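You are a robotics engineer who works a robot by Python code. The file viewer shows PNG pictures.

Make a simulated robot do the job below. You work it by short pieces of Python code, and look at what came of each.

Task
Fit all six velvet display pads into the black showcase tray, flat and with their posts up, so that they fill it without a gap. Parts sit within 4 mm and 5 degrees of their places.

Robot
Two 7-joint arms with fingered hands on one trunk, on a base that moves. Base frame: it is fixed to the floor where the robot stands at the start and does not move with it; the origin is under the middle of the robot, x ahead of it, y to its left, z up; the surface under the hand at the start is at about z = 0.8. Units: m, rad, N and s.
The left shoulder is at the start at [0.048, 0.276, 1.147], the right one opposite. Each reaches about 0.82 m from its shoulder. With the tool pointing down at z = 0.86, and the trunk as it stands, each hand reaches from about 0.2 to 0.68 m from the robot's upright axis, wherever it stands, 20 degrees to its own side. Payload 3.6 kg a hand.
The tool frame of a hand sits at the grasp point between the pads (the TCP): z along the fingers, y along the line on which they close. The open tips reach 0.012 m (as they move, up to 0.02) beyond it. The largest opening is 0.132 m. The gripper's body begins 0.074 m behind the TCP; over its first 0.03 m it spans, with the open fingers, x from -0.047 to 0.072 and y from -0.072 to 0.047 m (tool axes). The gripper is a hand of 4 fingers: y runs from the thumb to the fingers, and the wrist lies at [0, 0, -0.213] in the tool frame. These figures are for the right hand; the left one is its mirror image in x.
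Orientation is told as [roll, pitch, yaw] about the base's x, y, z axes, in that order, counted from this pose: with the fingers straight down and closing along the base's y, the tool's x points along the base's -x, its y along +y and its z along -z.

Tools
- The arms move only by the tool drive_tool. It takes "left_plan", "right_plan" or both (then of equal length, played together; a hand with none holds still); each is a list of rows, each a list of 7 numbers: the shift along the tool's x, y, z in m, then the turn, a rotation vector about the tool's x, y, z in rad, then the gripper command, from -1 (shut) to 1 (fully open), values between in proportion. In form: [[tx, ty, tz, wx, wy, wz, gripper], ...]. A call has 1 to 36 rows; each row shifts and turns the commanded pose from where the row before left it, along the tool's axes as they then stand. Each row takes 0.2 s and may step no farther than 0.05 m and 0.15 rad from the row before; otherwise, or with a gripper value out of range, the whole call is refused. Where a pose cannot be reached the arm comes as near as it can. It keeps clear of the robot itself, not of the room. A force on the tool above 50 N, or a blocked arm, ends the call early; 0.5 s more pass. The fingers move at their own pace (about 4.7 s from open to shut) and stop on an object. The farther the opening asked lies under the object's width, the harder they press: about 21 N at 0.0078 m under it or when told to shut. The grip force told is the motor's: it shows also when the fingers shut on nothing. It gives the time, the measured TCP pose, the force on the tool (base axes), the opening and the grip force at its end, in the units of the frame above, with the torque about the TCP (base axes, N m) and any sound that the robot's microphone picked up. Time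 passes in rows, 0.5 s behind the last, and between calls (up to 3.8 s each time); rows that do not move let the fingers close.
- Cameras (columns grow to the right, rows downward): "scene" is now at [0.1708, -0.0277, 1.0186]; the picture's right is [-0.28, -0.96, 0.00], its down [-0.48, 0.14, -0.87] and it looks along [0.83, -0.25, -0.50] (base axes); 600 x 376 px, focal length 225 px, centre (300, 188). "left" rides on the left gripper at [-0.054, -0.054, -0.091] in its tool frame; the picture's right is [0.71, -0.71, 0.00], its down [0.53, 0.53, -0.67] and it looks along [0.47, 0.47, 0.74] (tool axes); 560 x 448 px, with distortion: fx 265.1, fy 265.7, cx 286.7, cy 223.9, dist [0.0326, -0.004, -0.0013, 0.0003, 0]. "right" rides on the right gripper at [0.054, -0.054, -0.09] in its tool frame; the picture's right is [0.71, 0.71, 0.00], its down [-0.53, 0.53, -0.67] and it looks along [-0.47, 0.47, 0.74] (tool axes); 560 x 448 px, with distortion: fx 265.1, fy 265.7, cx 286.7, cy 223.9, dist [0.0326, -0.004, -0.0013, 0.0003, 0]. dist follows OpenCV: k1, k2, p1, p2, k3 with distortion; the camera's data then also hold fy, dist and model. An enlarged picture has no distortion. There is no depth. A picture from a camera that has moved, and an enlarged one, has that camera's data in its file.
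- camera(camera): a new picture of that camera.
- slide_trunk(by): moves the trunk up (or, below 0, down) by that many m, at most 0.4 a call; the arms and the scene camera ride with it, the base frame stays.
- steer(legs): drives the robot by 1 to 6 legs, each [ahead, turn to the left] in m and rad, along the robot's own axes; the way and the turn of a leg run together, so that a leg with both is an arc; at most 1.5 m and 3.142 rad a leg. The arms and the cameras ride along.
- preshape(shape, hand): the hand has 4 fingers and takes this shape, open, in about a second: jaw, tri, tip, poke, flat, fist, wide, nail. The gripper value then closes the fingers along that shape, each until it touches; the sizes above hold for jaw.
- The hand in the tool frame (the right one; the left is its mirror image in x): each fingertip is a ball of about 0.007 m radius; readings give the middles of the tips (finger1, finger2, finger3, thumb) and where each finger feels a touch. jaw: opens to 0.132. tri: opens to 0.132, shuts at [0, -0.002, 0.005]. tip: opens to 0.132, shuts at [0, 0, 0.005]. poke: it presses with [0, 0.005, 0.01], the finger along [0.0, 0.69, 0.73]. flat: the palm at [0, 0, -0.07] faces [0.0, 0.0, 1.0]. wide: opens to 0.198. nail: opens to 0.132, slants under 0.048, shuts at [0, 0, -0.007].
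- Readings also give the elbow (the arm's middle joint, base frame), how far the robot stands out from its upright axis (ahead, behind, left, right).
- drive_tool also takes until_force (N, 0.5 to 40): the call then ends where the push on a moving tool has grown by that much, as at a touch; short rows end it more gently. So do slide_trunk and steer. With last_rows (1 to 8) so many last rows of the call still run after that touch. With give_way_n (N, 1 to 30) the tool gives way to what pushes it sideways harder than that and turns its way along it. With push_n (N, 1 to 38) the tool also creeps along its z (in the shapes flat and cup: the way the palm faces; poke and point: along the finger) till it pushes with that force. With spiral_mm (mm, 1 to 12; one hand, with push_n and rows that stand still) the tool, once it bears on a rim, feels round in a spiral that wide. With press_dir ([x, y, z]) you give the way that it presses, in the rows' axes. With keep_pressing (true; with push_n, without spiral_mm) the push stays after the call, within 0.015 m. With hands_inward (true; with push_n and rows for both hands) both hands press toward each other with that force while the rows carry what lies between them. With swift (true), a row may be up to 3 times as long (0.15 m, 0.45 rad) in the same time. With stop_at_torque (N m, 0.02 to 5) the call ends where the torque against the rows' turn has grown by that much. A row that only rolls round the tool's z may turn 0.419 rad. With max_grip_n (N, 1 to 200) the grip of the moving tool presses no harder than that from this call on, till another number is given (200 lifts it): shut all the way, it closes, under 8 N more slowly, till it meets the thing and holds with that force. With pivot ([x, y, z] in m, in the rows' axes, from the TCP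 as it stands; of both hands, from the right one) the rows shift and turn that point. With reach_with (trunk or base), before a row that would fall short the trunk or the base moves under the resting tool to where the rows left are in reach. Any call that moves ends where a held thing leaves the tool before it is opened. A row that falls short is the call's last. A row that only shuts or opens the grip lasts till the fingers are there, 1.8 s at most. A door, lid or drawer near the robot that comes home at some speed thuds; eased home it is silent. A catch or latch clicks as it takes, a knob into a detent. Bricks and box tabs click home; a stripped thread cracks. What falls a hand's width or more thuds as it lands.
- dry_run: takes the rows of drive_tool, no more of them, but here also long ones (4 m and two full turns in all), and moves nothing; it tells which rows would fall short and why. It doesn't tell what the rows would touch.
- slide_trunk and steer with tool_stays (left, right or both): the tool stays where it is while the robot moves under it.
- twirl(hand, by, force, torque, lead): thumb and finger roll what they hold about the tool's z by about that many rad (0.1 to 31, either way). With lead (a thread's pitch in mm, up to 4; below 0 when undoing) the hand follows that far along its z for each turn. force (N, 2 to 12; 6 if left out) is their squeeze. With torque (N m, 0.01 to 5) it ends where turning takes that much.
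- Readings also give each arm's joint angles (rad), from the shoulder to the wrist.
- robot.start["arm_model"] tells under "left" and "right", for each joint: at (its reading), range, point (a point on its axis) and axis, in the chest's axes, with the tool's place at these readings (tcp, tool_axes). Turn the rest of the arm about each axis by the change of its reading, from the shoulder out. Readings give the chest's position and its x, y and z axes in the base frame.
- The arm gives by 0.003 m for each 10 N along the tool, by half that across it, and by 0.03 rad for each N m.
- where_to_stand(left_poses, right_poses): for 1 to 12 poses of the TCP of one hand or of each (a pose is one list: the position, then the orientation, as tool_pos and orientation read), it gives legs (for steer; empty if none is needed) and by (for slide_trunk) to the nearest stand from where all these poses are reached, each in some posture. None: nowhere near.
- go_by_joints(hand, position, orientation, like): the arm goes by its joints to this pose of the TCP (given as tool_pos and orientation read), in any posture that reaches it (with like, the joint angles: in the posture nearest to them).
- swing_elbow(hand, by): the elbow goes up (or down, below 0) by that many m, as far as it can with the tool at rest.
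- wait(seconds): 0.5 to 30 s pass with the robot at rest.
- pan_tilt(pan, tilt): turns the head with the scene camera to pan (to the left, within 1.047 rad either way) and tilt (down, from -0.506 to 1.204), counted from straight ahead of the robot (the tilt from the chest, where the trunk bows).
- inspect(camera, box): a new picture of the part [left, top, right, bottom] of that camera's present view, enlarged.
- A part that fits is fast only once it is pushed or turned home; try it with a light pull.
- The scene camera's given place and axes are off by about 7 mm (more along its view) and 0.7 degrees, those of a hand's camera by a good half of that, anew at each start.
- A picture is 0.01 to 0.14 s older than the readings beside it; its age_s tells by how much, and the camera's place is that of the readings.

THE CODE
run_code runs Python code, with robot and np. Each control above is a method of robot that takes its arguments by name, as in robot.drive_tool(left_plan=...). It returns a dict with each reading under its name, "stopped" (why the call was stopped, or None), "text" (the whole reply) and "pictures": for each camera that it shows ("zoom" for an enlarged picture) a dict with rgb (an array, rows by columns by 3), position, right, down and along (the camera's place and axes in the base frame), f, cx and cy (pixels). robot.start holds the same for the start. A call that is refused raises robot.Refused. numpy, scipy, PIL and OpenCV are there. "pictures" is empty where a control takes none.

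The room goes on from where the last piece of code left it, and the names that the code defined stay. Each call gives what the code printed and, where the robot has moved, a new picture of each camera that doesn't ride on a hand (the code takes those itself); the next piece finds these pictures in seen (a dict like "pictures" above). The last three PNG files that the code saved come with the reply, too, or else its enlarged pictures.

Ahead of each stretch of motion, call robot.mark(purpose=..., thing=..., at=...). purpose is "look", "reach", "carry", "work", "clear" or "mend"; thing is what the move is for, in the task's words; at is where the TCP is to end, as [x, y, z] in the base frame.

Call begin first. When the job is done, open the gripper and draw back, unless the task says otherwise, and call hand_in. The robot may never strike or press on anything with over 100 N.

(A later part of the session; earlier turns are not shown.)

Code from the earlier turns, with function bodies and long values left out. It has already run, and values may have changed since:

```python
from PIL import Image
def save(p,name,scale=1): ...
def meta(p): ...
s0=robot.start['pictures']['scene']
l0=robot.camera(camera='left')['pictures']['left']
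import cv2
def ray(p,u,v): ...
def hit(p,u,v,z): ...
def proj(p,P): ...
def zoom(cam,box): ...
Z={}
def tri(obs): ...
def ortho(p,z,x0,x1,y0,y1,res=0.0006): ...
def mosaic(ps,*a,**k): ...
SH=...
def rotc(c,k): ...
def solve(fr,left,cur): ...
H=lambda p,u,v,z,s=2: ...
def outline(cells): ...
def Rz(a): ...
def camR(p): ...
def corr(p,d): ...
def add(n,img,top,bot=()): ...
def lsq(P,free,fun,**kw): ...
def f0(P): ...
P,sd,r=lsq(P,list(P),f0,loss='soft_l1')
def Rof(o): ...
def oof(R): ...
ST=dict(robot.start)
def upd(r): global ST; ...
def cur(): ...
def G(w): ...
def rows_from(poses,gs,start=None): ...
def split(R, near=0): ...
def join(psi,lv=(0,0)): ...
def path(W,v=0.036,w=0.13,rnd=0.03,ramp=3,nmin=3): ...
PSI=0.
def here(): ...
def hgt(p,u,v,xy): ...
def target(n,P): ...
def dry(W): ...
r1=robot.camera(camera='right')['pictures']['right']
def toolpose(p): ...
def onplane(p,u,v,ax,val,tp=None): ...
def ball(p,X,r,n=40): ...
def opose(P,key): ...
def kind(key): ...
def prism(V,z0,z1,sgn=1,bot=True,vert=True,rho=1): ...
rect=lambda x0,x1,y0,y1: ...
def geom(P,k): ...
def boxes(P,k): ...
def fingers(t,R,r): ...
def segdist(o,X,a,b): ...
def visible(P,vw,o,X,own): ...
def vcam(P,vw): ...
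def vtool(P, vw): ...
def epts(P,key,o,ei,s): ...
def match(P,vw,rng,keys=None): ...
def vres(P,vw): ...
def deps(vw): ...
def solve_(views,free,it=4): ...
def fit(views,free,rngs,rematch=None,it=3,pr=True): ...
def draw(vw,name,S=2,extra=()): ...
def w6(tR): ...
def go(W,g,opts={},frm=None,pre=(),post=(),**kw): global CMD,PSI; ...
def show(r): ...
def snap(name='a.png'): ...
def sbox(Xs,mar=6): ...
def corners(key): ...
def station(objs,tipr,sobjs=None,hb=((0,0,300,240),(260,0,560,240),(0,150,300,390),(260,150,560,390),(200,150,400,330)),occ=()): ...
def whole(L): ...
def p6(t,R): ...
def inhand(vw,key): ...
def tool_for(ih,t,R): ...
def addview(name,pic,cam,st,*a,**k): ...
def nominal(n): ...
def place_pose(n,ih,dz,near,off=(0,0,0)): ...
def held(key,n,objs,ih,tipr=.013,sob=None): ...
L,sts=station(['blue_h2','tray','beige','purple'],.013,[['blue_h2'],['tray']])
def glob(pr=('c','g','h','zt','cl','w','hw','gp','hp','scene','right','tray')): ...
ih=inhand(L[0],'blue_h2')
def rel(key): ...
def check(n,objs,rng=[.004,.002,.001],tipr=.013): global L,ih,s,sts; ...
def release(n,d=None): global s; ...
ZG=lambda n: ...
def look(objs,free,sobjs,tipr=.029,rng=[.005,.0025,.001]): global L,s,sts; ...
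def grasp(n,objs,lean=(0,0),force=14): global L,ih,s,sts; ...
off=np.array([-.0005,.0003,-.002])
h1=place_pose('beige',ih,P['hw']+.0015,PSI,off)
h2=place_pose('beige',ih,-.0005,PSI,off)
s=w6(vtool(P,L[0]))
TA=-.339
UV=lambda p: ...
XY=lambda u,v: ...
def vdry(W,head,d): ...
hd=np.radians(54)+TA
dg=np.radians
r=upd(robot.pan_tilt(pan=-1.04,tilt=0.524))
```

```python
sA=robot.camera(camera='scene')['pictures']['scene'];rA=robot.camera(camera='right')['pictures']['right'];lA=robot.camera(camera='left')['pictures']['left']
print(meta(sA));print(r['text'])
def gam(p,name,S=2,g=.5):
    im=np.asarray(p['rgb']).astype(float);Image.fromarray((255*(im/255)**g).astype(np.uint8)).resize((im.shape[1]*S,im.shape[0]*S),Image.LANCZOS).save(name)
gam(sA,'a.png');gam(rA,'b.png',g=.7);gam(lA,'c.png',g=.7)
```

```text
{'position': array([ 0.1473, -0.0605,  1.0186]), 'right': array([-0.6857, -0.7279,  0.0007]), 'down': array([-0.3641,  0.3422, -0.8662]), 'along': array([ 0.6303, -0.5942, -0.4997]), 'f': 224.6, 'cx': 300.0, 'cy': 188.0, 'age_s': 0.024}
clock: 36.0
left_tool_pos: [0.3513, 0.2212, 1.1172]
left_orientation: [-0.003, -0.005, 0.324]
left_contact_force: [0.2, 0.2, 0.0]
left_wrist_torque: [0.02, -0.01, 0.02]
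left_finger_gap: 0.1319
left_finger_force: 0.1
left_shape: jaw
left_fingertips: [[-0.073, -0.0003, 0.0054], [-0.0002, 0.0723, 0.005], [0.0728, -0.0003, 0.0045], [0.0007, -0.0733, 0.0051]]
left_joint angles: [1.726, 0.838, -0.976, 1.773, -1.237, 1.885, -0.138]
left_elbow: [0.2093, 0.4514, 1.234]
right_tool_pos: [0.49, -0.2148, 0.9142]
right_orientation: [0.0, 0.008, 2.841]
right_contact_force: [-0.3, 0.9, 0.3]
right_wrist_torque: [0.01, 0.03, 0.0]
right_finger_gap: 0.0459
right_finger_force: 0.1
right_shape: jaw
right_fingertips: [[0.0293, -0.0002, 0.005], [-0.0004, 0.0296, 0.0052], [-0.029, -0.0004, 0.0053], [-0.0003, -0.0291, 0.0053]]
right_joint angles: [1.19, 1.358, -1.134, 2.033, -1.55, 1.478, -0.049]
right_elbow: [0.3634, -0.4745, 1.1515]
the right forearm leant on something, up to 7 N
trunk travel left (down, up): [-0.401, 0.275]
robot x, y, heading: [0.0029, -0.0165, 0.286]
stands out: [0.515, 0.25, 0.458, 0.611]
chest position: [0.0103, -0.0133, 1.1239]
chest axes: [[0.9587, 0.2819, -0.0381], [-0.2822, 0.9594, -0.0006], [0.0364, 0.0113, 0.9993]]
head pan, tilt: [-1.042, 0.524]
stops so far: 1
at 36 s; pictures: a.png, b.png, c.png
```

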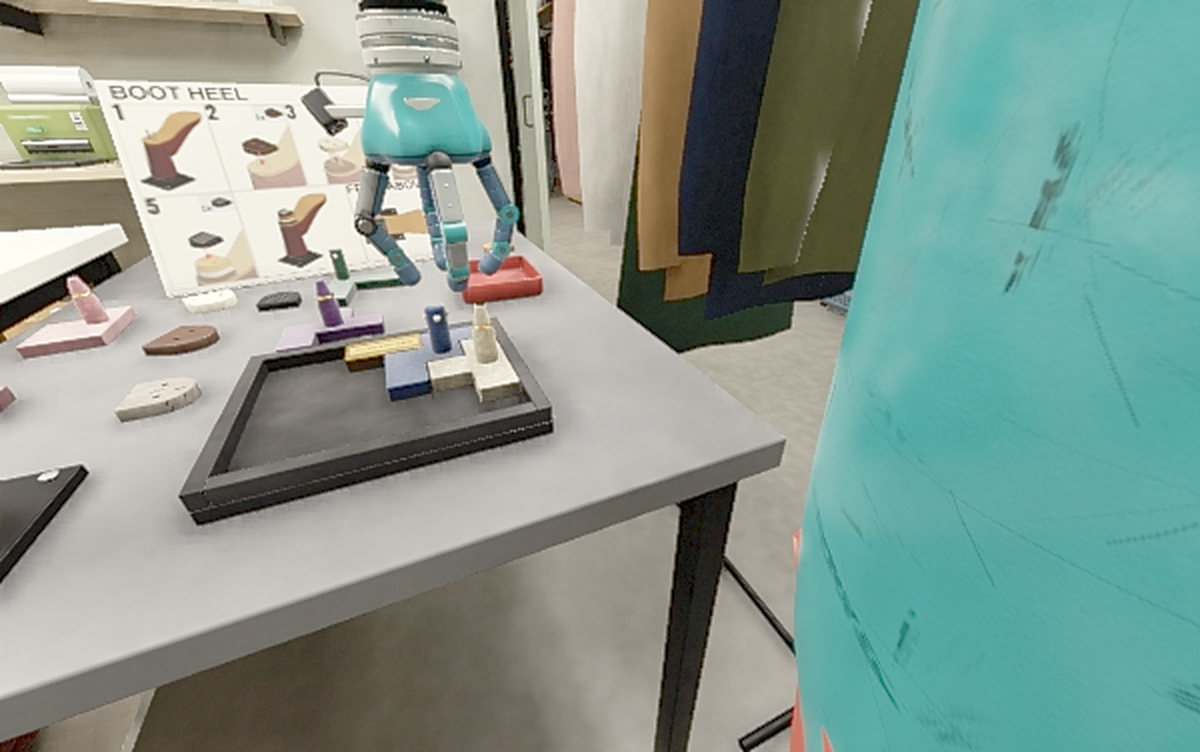

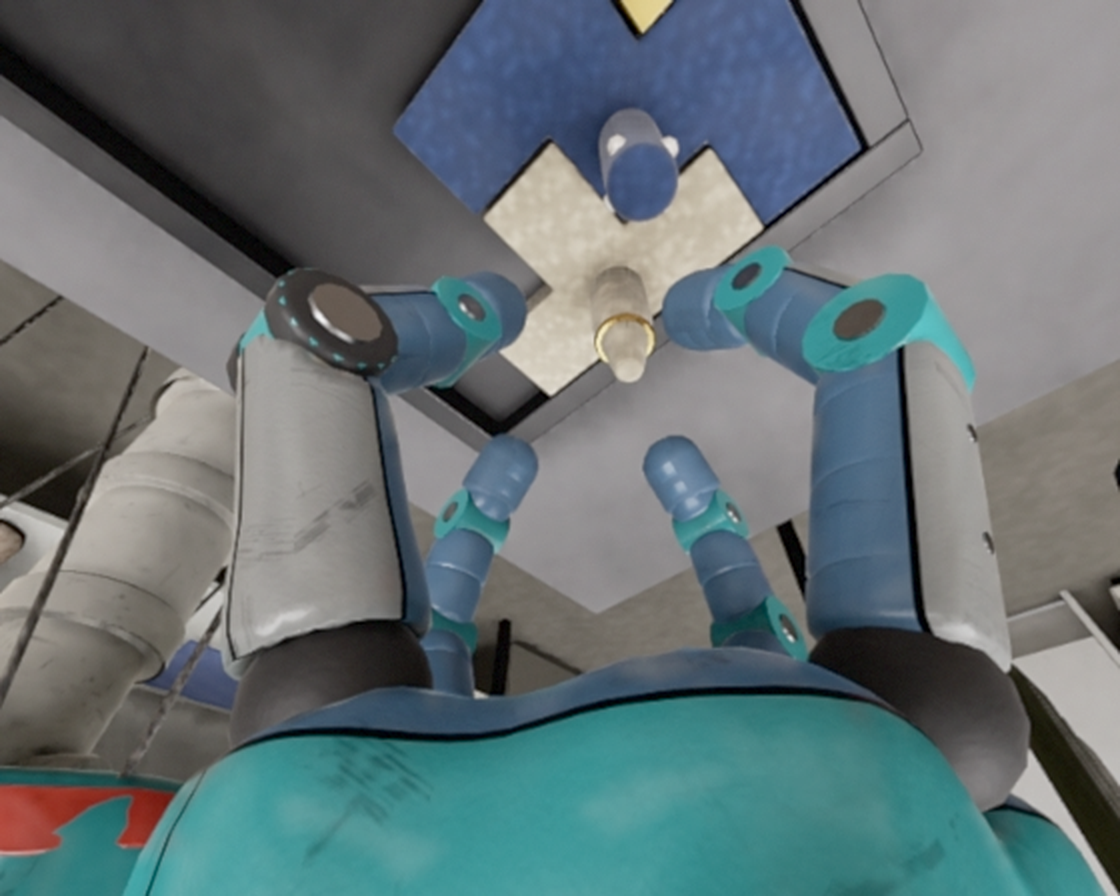

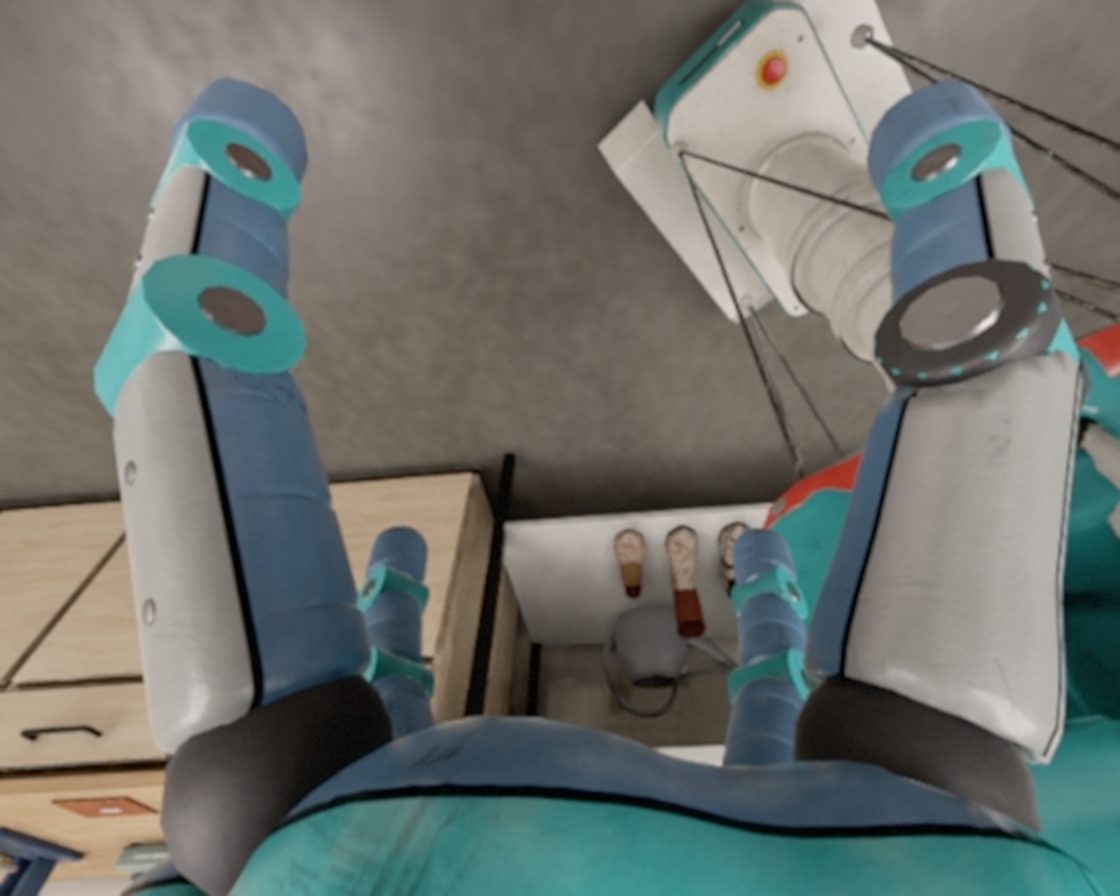

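```python
c0=corr(s0,P['scene']);cA=corr(sA,P['scene'])
print('tan corner',tri([(c0,464,166),(cA,665/2,301/2)]),'olive corner',tri([(c0,536,158),(cA,738/2,272/2)]))
print('floor bars',H(cA,725,560,.02),H(cA,793,650,.02),H(cA,743,745,.02),H(cA,793,715,.02),H(r1,75,135,.02),H(r1,0,60,.02))
robot.mark(purpose='look',thing='what the right forearm touched',at=[0.49,-0.215,0.914])
r=upd(robot.pan_tilt(pan=-1.04,tilt=0.1));show(r)
sB=robot.camera(camera='scene')['pictures']['scene'];gam(sB,'a.png',g=.6)
```

```text
tan corner (array([ 0.5935, -0.62  ,  0.7535]), [0.0005708061821406118, 0.0005708061821409471]) olive corner (array([ 0.3922, -0.4856,  0.8728]), [7.820294553484303e-05, 7.820294553496312e-05])
floor bars [ 0.5003 -0.8209  0.02  ] [ 0.2718 -0.7318  0.02  ] [ 0.254  -0.5044  0.02  ] [ 0.2142 -0.616   0.02  ] [ 1.0388 -0.776   0.02  ] [ 1.0057 -0.8742  0.02  ]
clock: 37.3
right_tool_pos: [0.49, -0.2148, 0.9142]
right_orientation: [0.0, 0.008, 2.841]
right_contact_force: [0.3, -0.2, -0.2]
right_wrist_torque: [-0.01, -0.06, -0.04]
right_finger_gap: 0.0459
right_finger_force: 0.1
right_fingertips: [[0.0293, -0.0002, 0.005], [-0.0004, 0.0296, 0.0052], [-0.029, -0.0004, 0.0053], [-0.0003, -0.0291, 0.0053]]
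right_joint angles: [1.19, 1.358, -1.134, 2.033, -1.55, 1.478, -0.049]
right_elbow: [0.3634, -0.4745, 1.1515]
the right forearm leant on something, up to 6 N
robot x, y, heading: [0.0029, -0.0165, 0.286]
chest position: [0.0103, -0.0133, 1.1239]
stops so far: 1
at 37 s; pictures: scene, a.png
```

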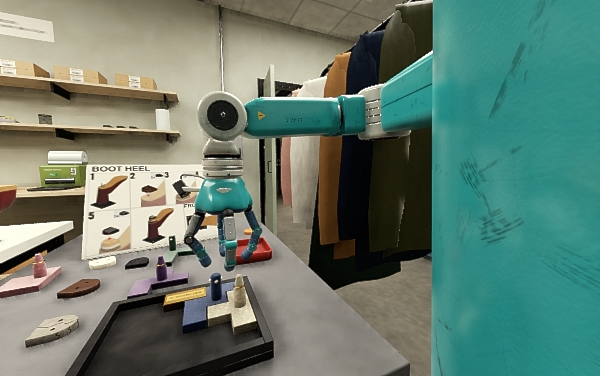

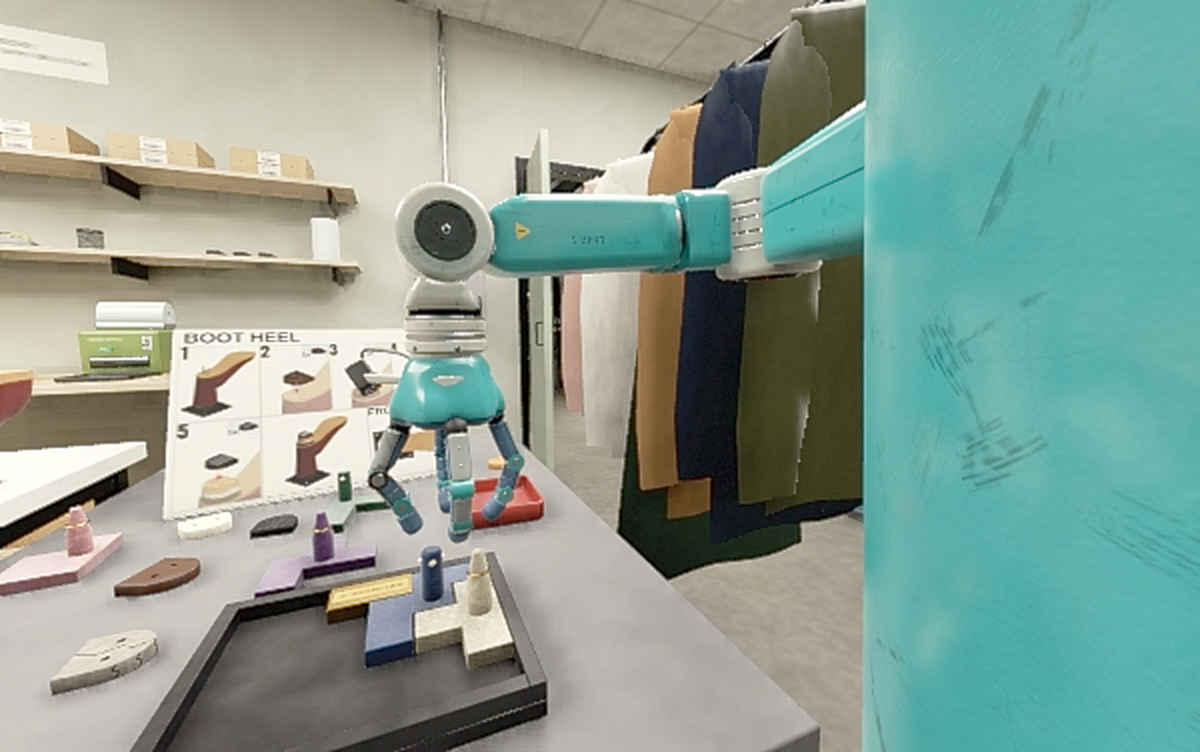

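```python
robot.mark(purpose='mend',thing='right elbow off the hanging garments',at=[0.49,-0.215,0.914])
r=upd(robot.swing_elbow(hand='right',by=0.16));show(r);print('elbow uv',UV(r['right_elbow']))
sB=robot.camera(camera='scene')['pictures']['scene'];gam(sB,'a.png',g=.6)
```

```text
clock: 38.3
right_tool_pos: [0.4901, -0.2148, 0.9137]
right_orientation: [0.0, 0.008, 2.841]
right_contact_force: [0.7, -0.2, 0.1]
right_wrist_torque: [0.0, 0.05, 0.0]
right_finger_gap: 0.0459
right_finger_force: 0.1
right_fingertips: [[0.0293, -0.0002, 0.005], [-0.0004, 0.0296, 0.0052], [-0.029, -0.0004, 0.0053], [-0.0003, -0.0291, 0.0053]]
right_joint angles: [1.276, 1.375, -1.246, 2.037, -1.527, 1.424, -0.049]
right_elbow: [0.3615, -0.4736, 1.1689]
right hand out of reach, approached as far as the arm can: row 1
the right forearm leant on something, up to 34 N
robot x, y, heading: [0.0029, -0.0165, 0.286]
chest position: [0.0104, -0.0133, 1.1238]
stops so far: 2
stopped (right hand): the arm was blocked; the commanded pose is now the measured one
elbow uv [ 0.4984 -0.3264]
at 38 s; pictures: scene, a.png
```

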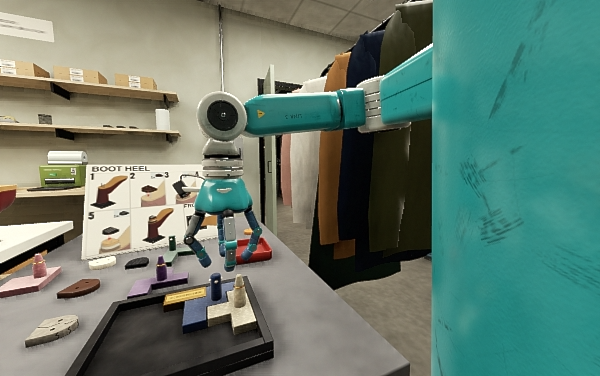

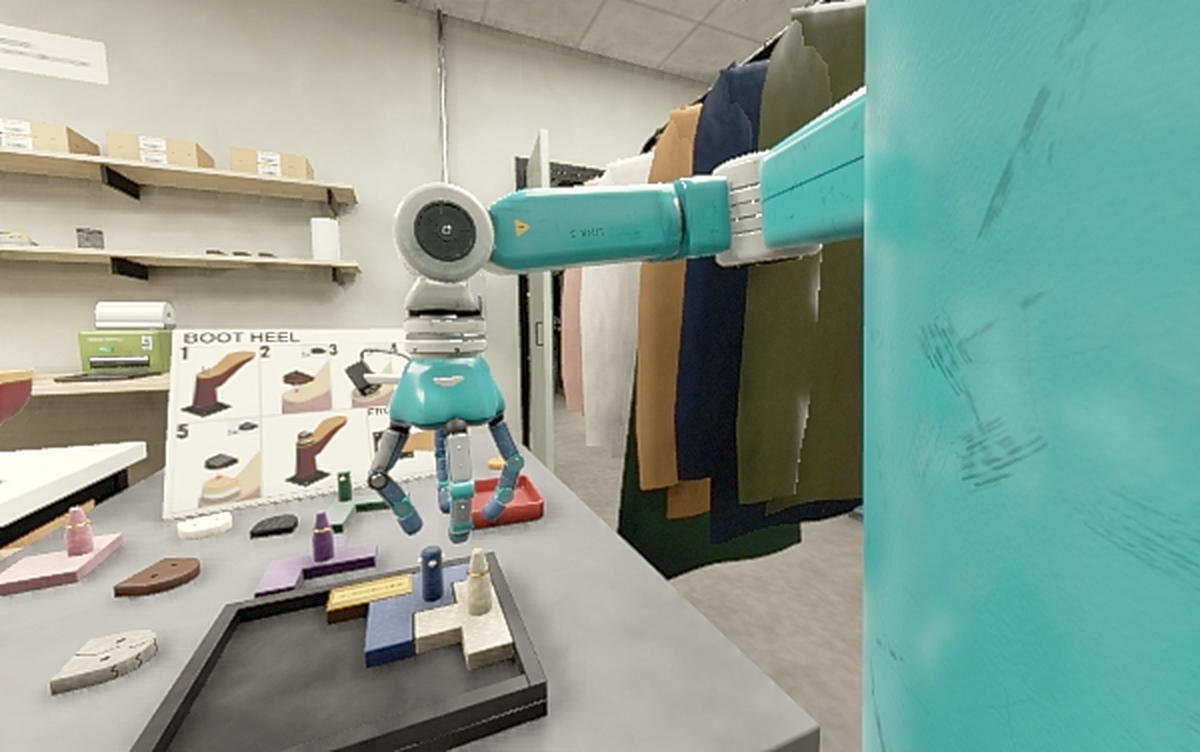

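```python
cR=corr(rA,P['right'])
X,e=tri([(cA,738/2,272/2),(c0,536,158),(cR,1012/2,668/2)]);print('olive corner',X,UV(X),e)
robot.mark(purpose='mend',thing='right elbow off the hanging garments',at=[0.49,-0.215,0.914])
r=upd(robot.steer(legs=[[0,-0.2]],tool_stays='right'));show(r);print('elbow uv',UV(r['right_elbow']))
sC=robot.camera(camera='scene')['pictures']['scene'];gam(sC,'a.png',g=.6)
```

```text
olive corner [ 0.4111 -0.5229  0.8628] [ 0.5616 -0.3564] [0.002740234775635865, 0.0020205695647741184, 0.0036726011754001104]
clock: 41.1
right_tool_pos: [0.4926, -0.216, 0.9137]
right_orientation: [0.002, 0.003, 2.836]
right_contact_force: [-0.7, -0.7, -0.4]
right_wrist_torque: [-0.03, 0.03, 0.01]
right_finger_gap: 0.0459
right_finger_force: 0.0
right_fingertips: [[0.0293, -0.0002, 0.005], [-0.0004, 0.0296, 0.0052], [-0.029, -0.0004, 0.0053], [-0.0003, -0.0291, 0.0053]]
right_joint angles: [1.363, 1.073, -1.255, 1.798, -1.552, 1.494, -0.178]
right_elbow: [0.3313, -0.454, 1.1475]
the right forearm leant on something, up to 4 N
robot x, y, heading: [0.0071, -0.0098, 0.09]
chest position: [0.0135, -0.004, 1.1244]
stops so far: 2
elbow uv [ 0.4634 -0.318 ]
at 41 s; pictures: scene, a.png
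```

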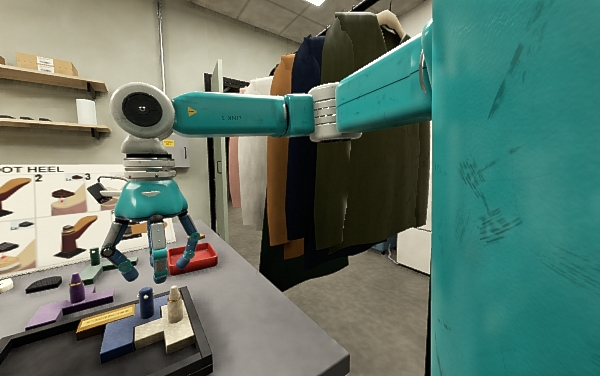

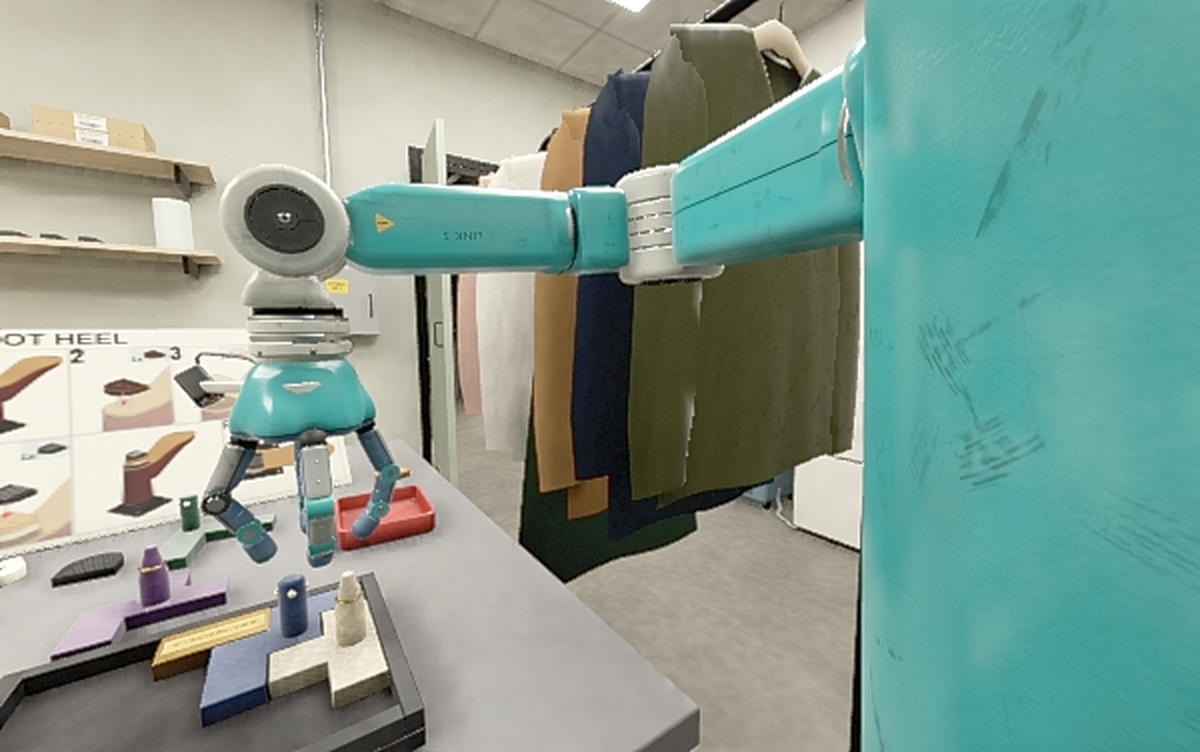

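```python
print('shelf',[UV(H(lA,*uv,z)) for uv,z in[((508,455),0),((505,522),.1),((770,503),.1),((475,472),.1),((0,510),.1)]])
lC=robot.camera(camera='left')['pictures']['left'];rC=robot.camera(camera='right')['pictures']['right']
def floor(p,z=0.):
    us=np.arange(1.0,-1.2,-.004);vs=np.arange(1.1,-1.1,-.004);A,B=np.meshgrid(us,vs,indexing='ij');X=np.stack([A,B,np.full_like(A,z)],-1)@Rz(TA).T
    uv=proj(p,X).astype(np.float32);D=X-p['position'];bad=(D@p['along'])/np.linalg.norm(D,axis=-1)<.5;uv[bad]=-9
    im=cv2.remap(np.asarray(p['rgb']).astype(np.uint8),uv[...,0],uv[...,1],cv2.INTER_LINEAR)
    for u0,v0,th in[(-.115,-.065,.43),(-.1,-.08,.91),(.1,.18,.91)]:
        Q=np.array([[.254,.207,0],[.254,-.207,0],[-.254,-.207,0],[-.254,.207,0]])@Rz(th).T+[u0,v0,0]
        cv2.polylines(im,[np.int32(np.stack([(1.1-Q[:,1])/.004,(1-Q[:,0])/.004],1))],True,(255,255,0),1)
    return im
Image.fromarray(np.vstack([np.hstack([floor(lA),floor(corr(rC,P['right']))]),np.hstack([floor(c0),floor(corr(r1,P['right']))])])).save('a.png')
def elbow_flat(S,W,zs=1.147):
    S=np.r_[S,zs];W=np.array(W,float);d=W-S;D=np.linalg.norm(d);d/=D;a=(D*D+.313**2-.289**2)/(2*D);n=np.cross(d,[0,0,1]);n/=np.linalg.norm(n)
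    return S+a*d+np.sqrt(max(.313**2-a*a,0))*n,D
def shoulder(u,v,th):return np.array([u,v])+(Rz(th)@[.052,-.277,0])[:2]
def rackgap(e):return np.hypot(max(.535-e[0],0),max(e[1]+.35,0))
def base_uv():
    x,y,h=ST['robot x, y, heading'];return (*UV([x,y]),h-TA)
print(base_uv(),elbow_flat(shoulder(*base_uv()),[*UV(ST['right_tool_pos']),1.127]))
S=shoulder(0,.05,dg(52));print(S)
for n in('purple','green','pink','red'):
    e,D=elbow_flat(S,[*UV(target(n,P)),1.063]);print(n,e,D,rackgap(e))
gam(rC,'b.png',g=.7)
```

```text
shelf [array([-0.7377,  0.6518]), array([-0.9321,  0.692 ]), array([-0.9408, -0.1341]), array([-0.7034,  0.733 ]), array([-0.6892,  2.1944])]
(np.float64(0.009954855411143068), np.float64(-0.006881195662327554), 0.42900000000000005) (array([ 0.4736, -0.3218,  1.1362]), np.float64(0.4144329223280649))
[ 0.2503 -0.0796]
purple [ 0.5328 -0.2061  1.1004] 0.36452804969144464 0.14393186907148886
green [ 0.5151 -0.2385  1.0962] 0.26282822486072127 0.11328823211489386
pink [ 0.455  -0.3104  1.0943] 0.2384613906970155 0.08926847133904148
red [ 0.5459 -0.1708  1.0993] 0.32598610483784685 0.1791558635367182
at 41 s; pictures: a.png, b.png
```

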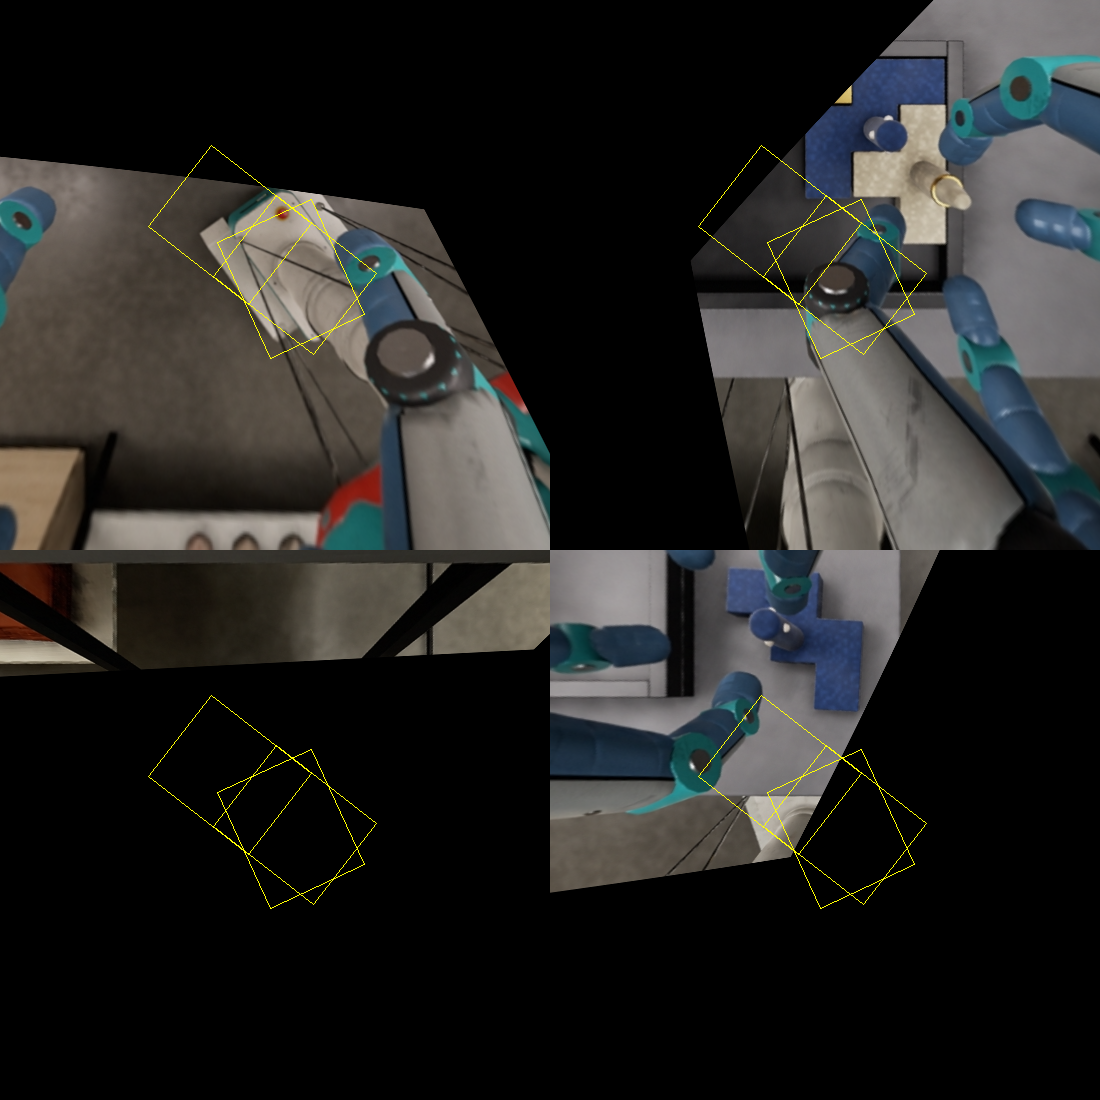

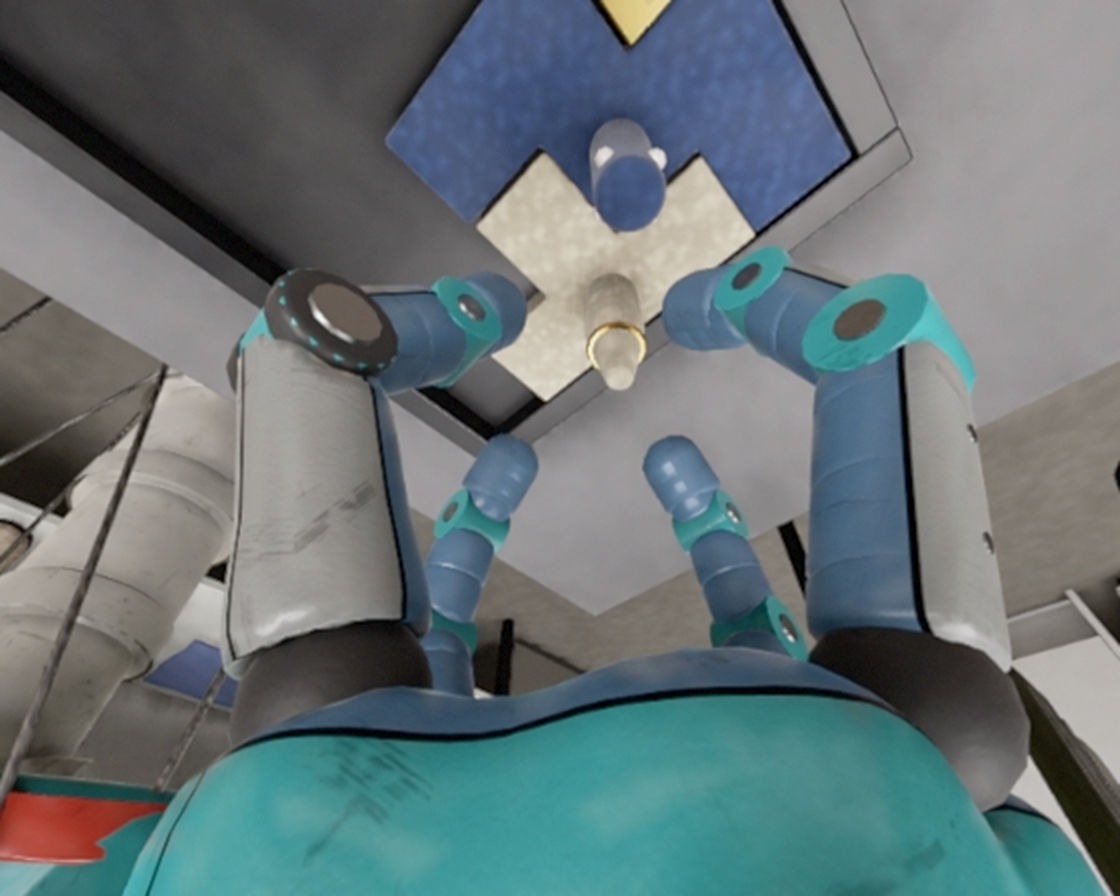

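```python
robot.mark(purpose='mend',thing='a stand clear of the garment rack',at=[0.493,-0.216,0.914])
r=upd(robot.steer(legs=[[-0.135,0],[0,0.48]],tool_stays='right'));show(r);print('elbow uv',UV(r['right_elbow']),'base',base_uv())
u0,v0,th=base_uv()
for d in(.12,.14,.16,.18,.30,.32,.34):
    a,b=u0+d*np.cos(th),v0+d*np.sin(th);S=shoulder(a,b,th);print(d,np.r_[a,b],S,[round(float(np.linalg.norm(S-UV(P[n]))),3) for n in('purple','green','pink')],rackgap(elbow_flat(S,[*UV(target('pink',P)),1.063])[0]),'leg',(np.array([.39-a,.345-b])@[np.cos(th),np.sin(th)])-.254)
```

```text
clock: 49.3
right_tool_pos: [0.4944, -0.2124, 0.9146]
right_orientation: [-0.001, 0.004, 2.846]
right_contact_force: [0.1, 0.4, -0.1]
right_wrist_torque: [0.01, 0.03, -0.03]
right_finger_gap: 0.0459
right_finger_force: 0.1
right_fingertips: [[0.0293, -0.0002, 0.005], [-0.0004, 0.0296, 0.0052], [-0.029, -0.0004, 0.0053], [-0.0003, -0.0291, 0.0053]]
right_joint angles: [1.124, 1.6, -1.199, 1.778, -1.443, 1.37, -0.267]
right_elbow: [0.3169, -0.4345, 1.1818]
robot x, y, heading: [-0.1174, -0.0411, 0.573]
chest position: [-0.1126, -0.0343, 1.1228]
stops so far: 2
elbow uv [ 0.4434 -0.3044] base (np.float64(-0.09705092834789274), np.float64(-0.07780158935916534), 0.9119999999999999)
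0.12 [-0.0236  0.0171] [ 0.2273 -0.1114] [0.525, 0.696, 0.758] 0.08171377649773785 leg 0.25847753601139734
0.14 [-0.0113  0.0329] [ 0.2395 -0.0956] [0.508, 0.68, 0.739] 0.08375895775919792 leg 0.2384775360113972
0.16 [0.0009 0.0487] [ 0.2518 -0.0797] [0.491, 0.665, 0.72] 0.08784522349896874 leg 0.21847753601139724
0.18 [0.0131 0.0645] [ 0.264  -0.0639] [0.474, 0.649, 0.701] 0.09447411492387582 leg 0.19847753601139728
0.3 [0.0866 0.1594] [0.3375 0.031 ] [0.382, 0.562, 0.587] 0.22250516098416148 leg 0.07847753601139723
0.32 [0.0988 0.1752] [0.3497 0.0468] [0.368, 0.548, 0.569] 0.2603324522123687 leg 0.05847753601139721
0.34 [0.1111 0.191 ] [0.362  0.0626] [0.354, 0.535, 0.55] 0.3002234652141686 leg 0.03847753601139725
at 49 s; pictures: scene
```

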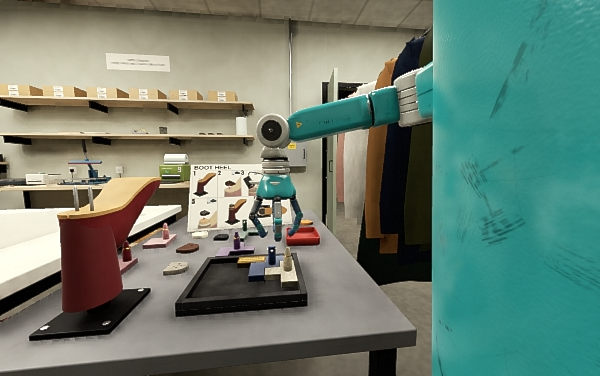

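```python
Z['sD_boot']=zoom('scene',[20,160,220,285])
robot.mark(purpose='reach',thing='purple velvet display pad',at=[*map(float,P['purple'][:2]),ZG('purple')])
r=upd(robot.steer(legs=[[0.16,0]]));show(r);print('elbow uv',UV(r['right_elbow']),'base',base_uv())
assert not r['stopped']
r=go([[*P['purple'][:2],.914,dg(160)],[*P['purple'][:2],.89,dg(160)]],G(.045),rnd=.02,ramp=2)
print('elbow uv',UV(r['right_elbow']))
look(['tray','purple','blue_in','beige_in'],[],[['purple','blue_in'],['tray']])
Z['sE_boot']=zoom('scene',[20,150,260,300])
draw(whole(L),'a.png');draw(L[-1],'b.png');save(Z['sE_boot'],'c.png',2)
```

```text
clock: 51.3
right_tool_pos: [0.6293, -0.1191, 0.9141]
right_orientation: [-0.002, 0.004, 2.848]
right_contact_force: [-0.4, -0.4, -0.4]
right_wrist_torque: [0.0, 0.01, 0.01]
right_finger_gap: 0.0459
right_finger_force: 0.1
right_fingertips: [[0.0293, -0.0002, 0.005], [-0.0004, 0.0296, 0.0052], [-0.029, -0.0004, 0.0053], [-0.0003, -0.0291, 0.0053]]
right_joint angles: [1.124, 1.6, -1.199, 1.778, -1.443, 1.37, -0.267]
right_elbow: [0.4548, -0.3445, 1.1798]
robot x, y, heading: [0.0111, 0.0522, 0.58]
chest position: [0.0199, 0.0554, 1.1236]
stops so far: 2
elbow uv [ 0.5435 -0.1737] base (np.float64(-0.006890532459217022), np.float64(0.05292041725485993), 0.919)
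5 rows; err [-2.9  0.3 -3.4 -1.5  2.1  5.6]
clock: 52.7
right_tool_pos: [0.699, -0.1613, 0.8866]
right_orientation: [0.0, -0.006, 2.791]
right_contact_force: [0.3, -0.6, -0.6]
right_wrist_torque: [-0.01, -0.01, 0.0]
right_finger_gap: 0.0459
right_finger_force: 0.2
right_fingertips: [[0.0293, -0.0002, 0.005], [-0.0004, 0.0296, 0.0052], [-0.029, -0.0004, 0.0053], [-0.0003, -0.0291, 0.0053]]
right_joint angles: [1.079, 1.501, -1.208, 1.408, -1.428, 1.361, -0.503]
right_elbow: [0.4655, -0.326, 1.1566]
right joints allow a turn about the tool's z of: [3.491, -2.443]
robot x, y, heading: [0.011, 0.0521, 0.58]
chest position: [0.0202, 0.0558, 1.1236]
stops so far: 2
elbow uv [ 0.5474 -0.1526]
st_r13 [ 0.09 -1.82  0.84  0.17  0.07 -0.02] +- [0.13 0.17 0.22 0.76 0.86 0.44]
st_s13 [ 0.46 -0.1  -0.23  0.79  0.31  0.03] +- [0.12 0.21 0.18 0.4  0.27 0.34]
median res 0.248 1395
tool [ 0.6993 -0.1615  0.8871  2.7912  0.0023  0.0052] vs cmd [-2.6  0.1 -2.9 -1.3  2.3  5.2]
blue_in [-0.7  0.7 -1.6  0.   0.   0. ]
beige_in [ 0.2 -0.1  2.5  0.   0.   0. ]
at 53 s; pictures: scene, a.png, b.png, c.png
```

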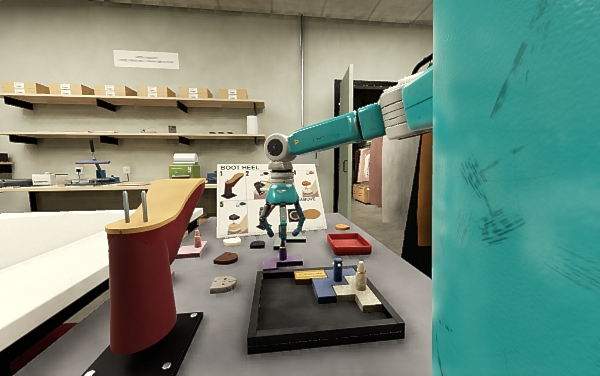

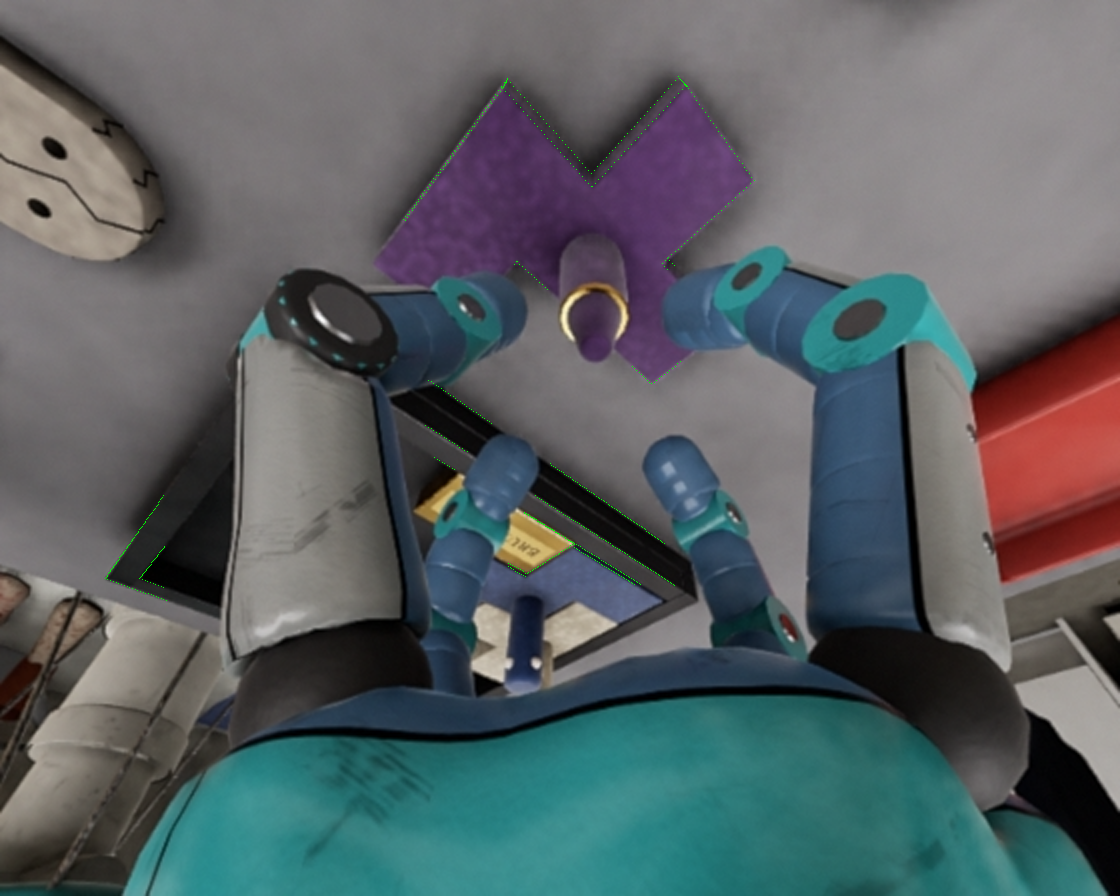

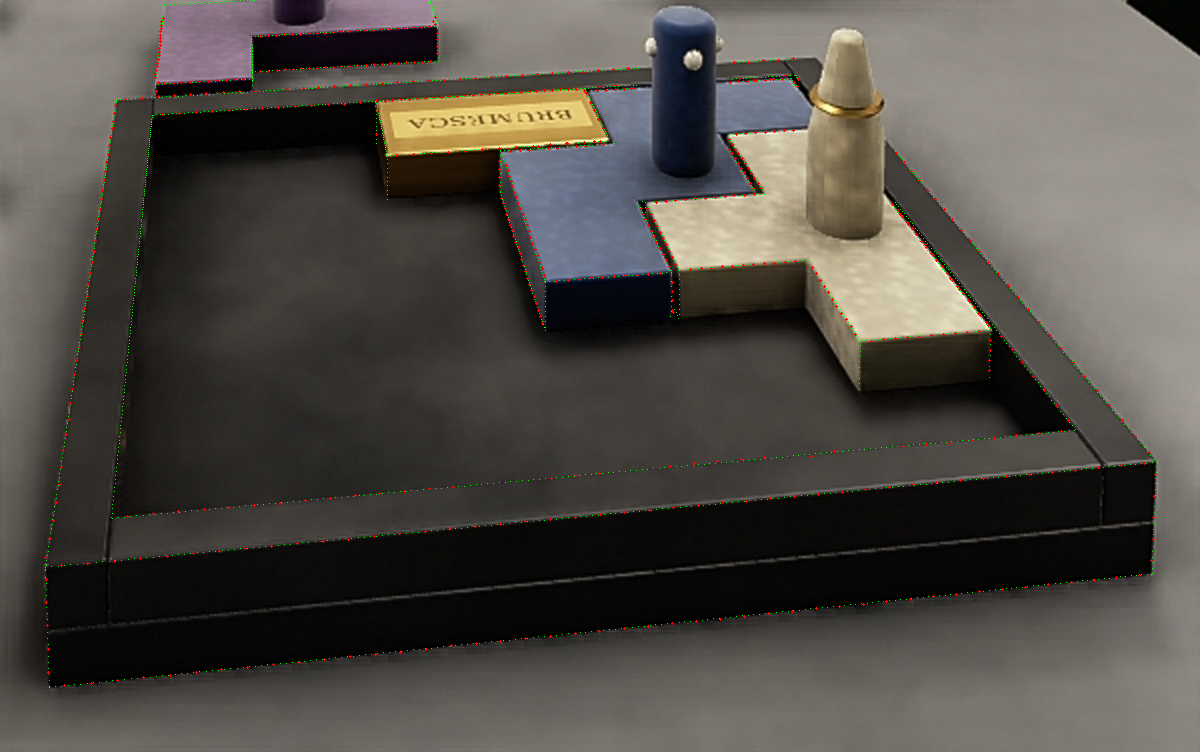

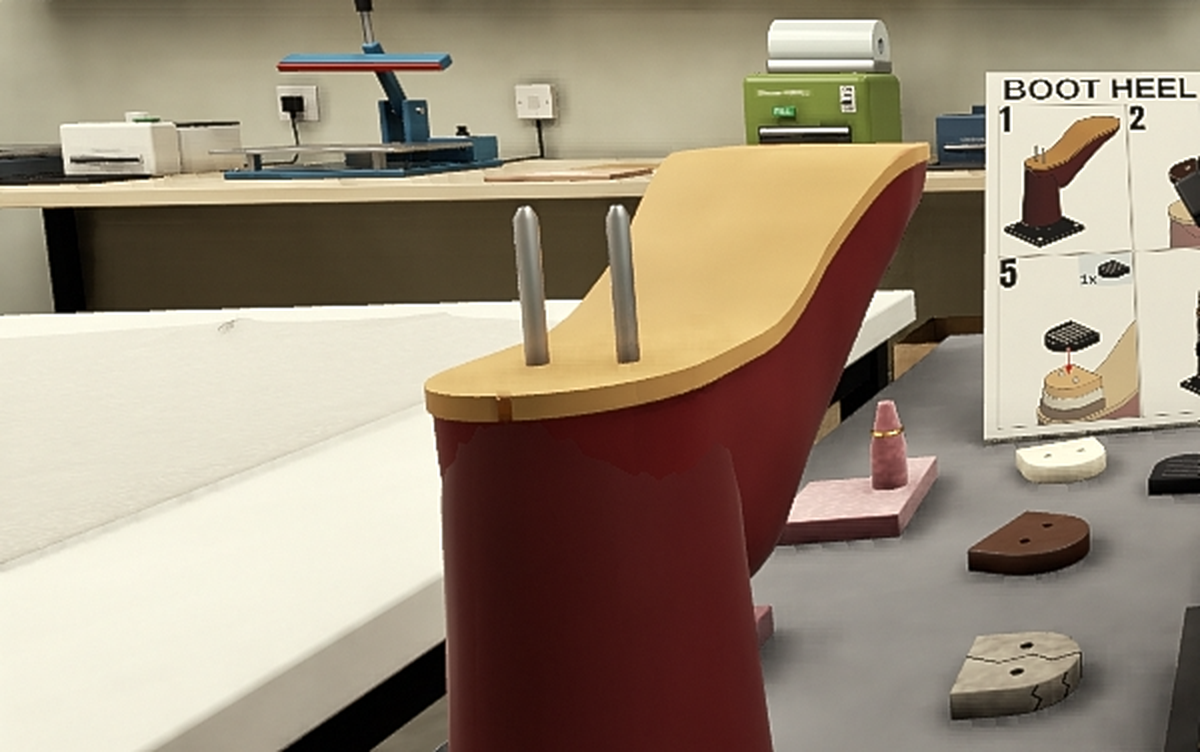

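```python
glob(pr=('c','zt','right','tray','purple'));s=w6(vtool(P,L[0]))
grasp('purple',['tray','blue_in','beige_in'])
```

```text
median res 0.219 15711
c 33.87 +- [0.06]
zt 800.79 +- [0.48]
right [-4.26  6.05 -1.84  5.29 -0.83 -0.25] +- [0.24 0.25 0.44 0.59 1.35 1.46]
tray [ 512.67 -151.52 -338.37] +- [0.36 0.35 1.9 ]
purple [ 701.86 -161.35 -343.44] +- [0.5  0.5  1.99]
7 rows; err [ 2.6 -2.   3.4 -2.5 -2.  -2.5]
clock: 55.9
right_tool_pos: [0.7049, -0.1622, 0.8398]
right_orientation: [0.001, 0.003, 2.79]
right_contact_force: [-0.1, -0.2, -0.3]
right_mean force: [0.08, -0.09, -0.55]
right_wrist_torque: [-0.03, 0.02, 0.0]
right_finger_gap: 0.0163
right_finger_force: 9.3
right_fingertips: [[0.0125, -0.0004, 0.0053], [-0.0003, 0.0144, 0.0052], [-0.0152, 0.0, 0.005], [0.0002, -0.0142, 0.0042]]
right_touch: [[0.0095, -0.0007, 0.0054], [-0.0013, 0.0108, 0.005], [-0.0107, 0.0006, 0.0045], [-0.0013, -0.0091, 0.0048]]
right_joint angles: [1.014, 1.433, -1.229, 1.349, -1.464, 1.271, -0.515]
right_elbow: [0.4741, -0.3175, 1.1352]
right joints allow a turn about the tool's z of: [3.491, -2.443]
robot x, y, heading: [0.011, 0.0521, 0.58]
chest position: [0.0202, 0.0558, 1.1236]
stops so far: 2
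purple_h0 [ 704.7  -161.21 -325.79  801.08   -1.05   -5.3 ] +- [0.22 0.14 2.85 0.11 2.05 2.55]
st_r14 [-0.54 -1.81 -0.39 -0.26  0.06 -1.31] +- [0.3  0.21 0.28 0.98 1.   0.64]
st_s14 [ 0.52  0.17 -0.22  0.64  0.24 -0.42] +- [0.17 0.27 0.2  0.49 0.36 0.53]
median res 0.226 1018
in hand [-0.0013  0.0005 -3.1159  0.0385 -0.0013  0.0024] tool [ 0.706  -0.1612  0.8396  2.7901 -0.0014 -0.0026] [ 3.7 -0.9  3.2 -2.4 -1.4 -2.6]
at 56 s; pictures: scene, a.png, b.png
```

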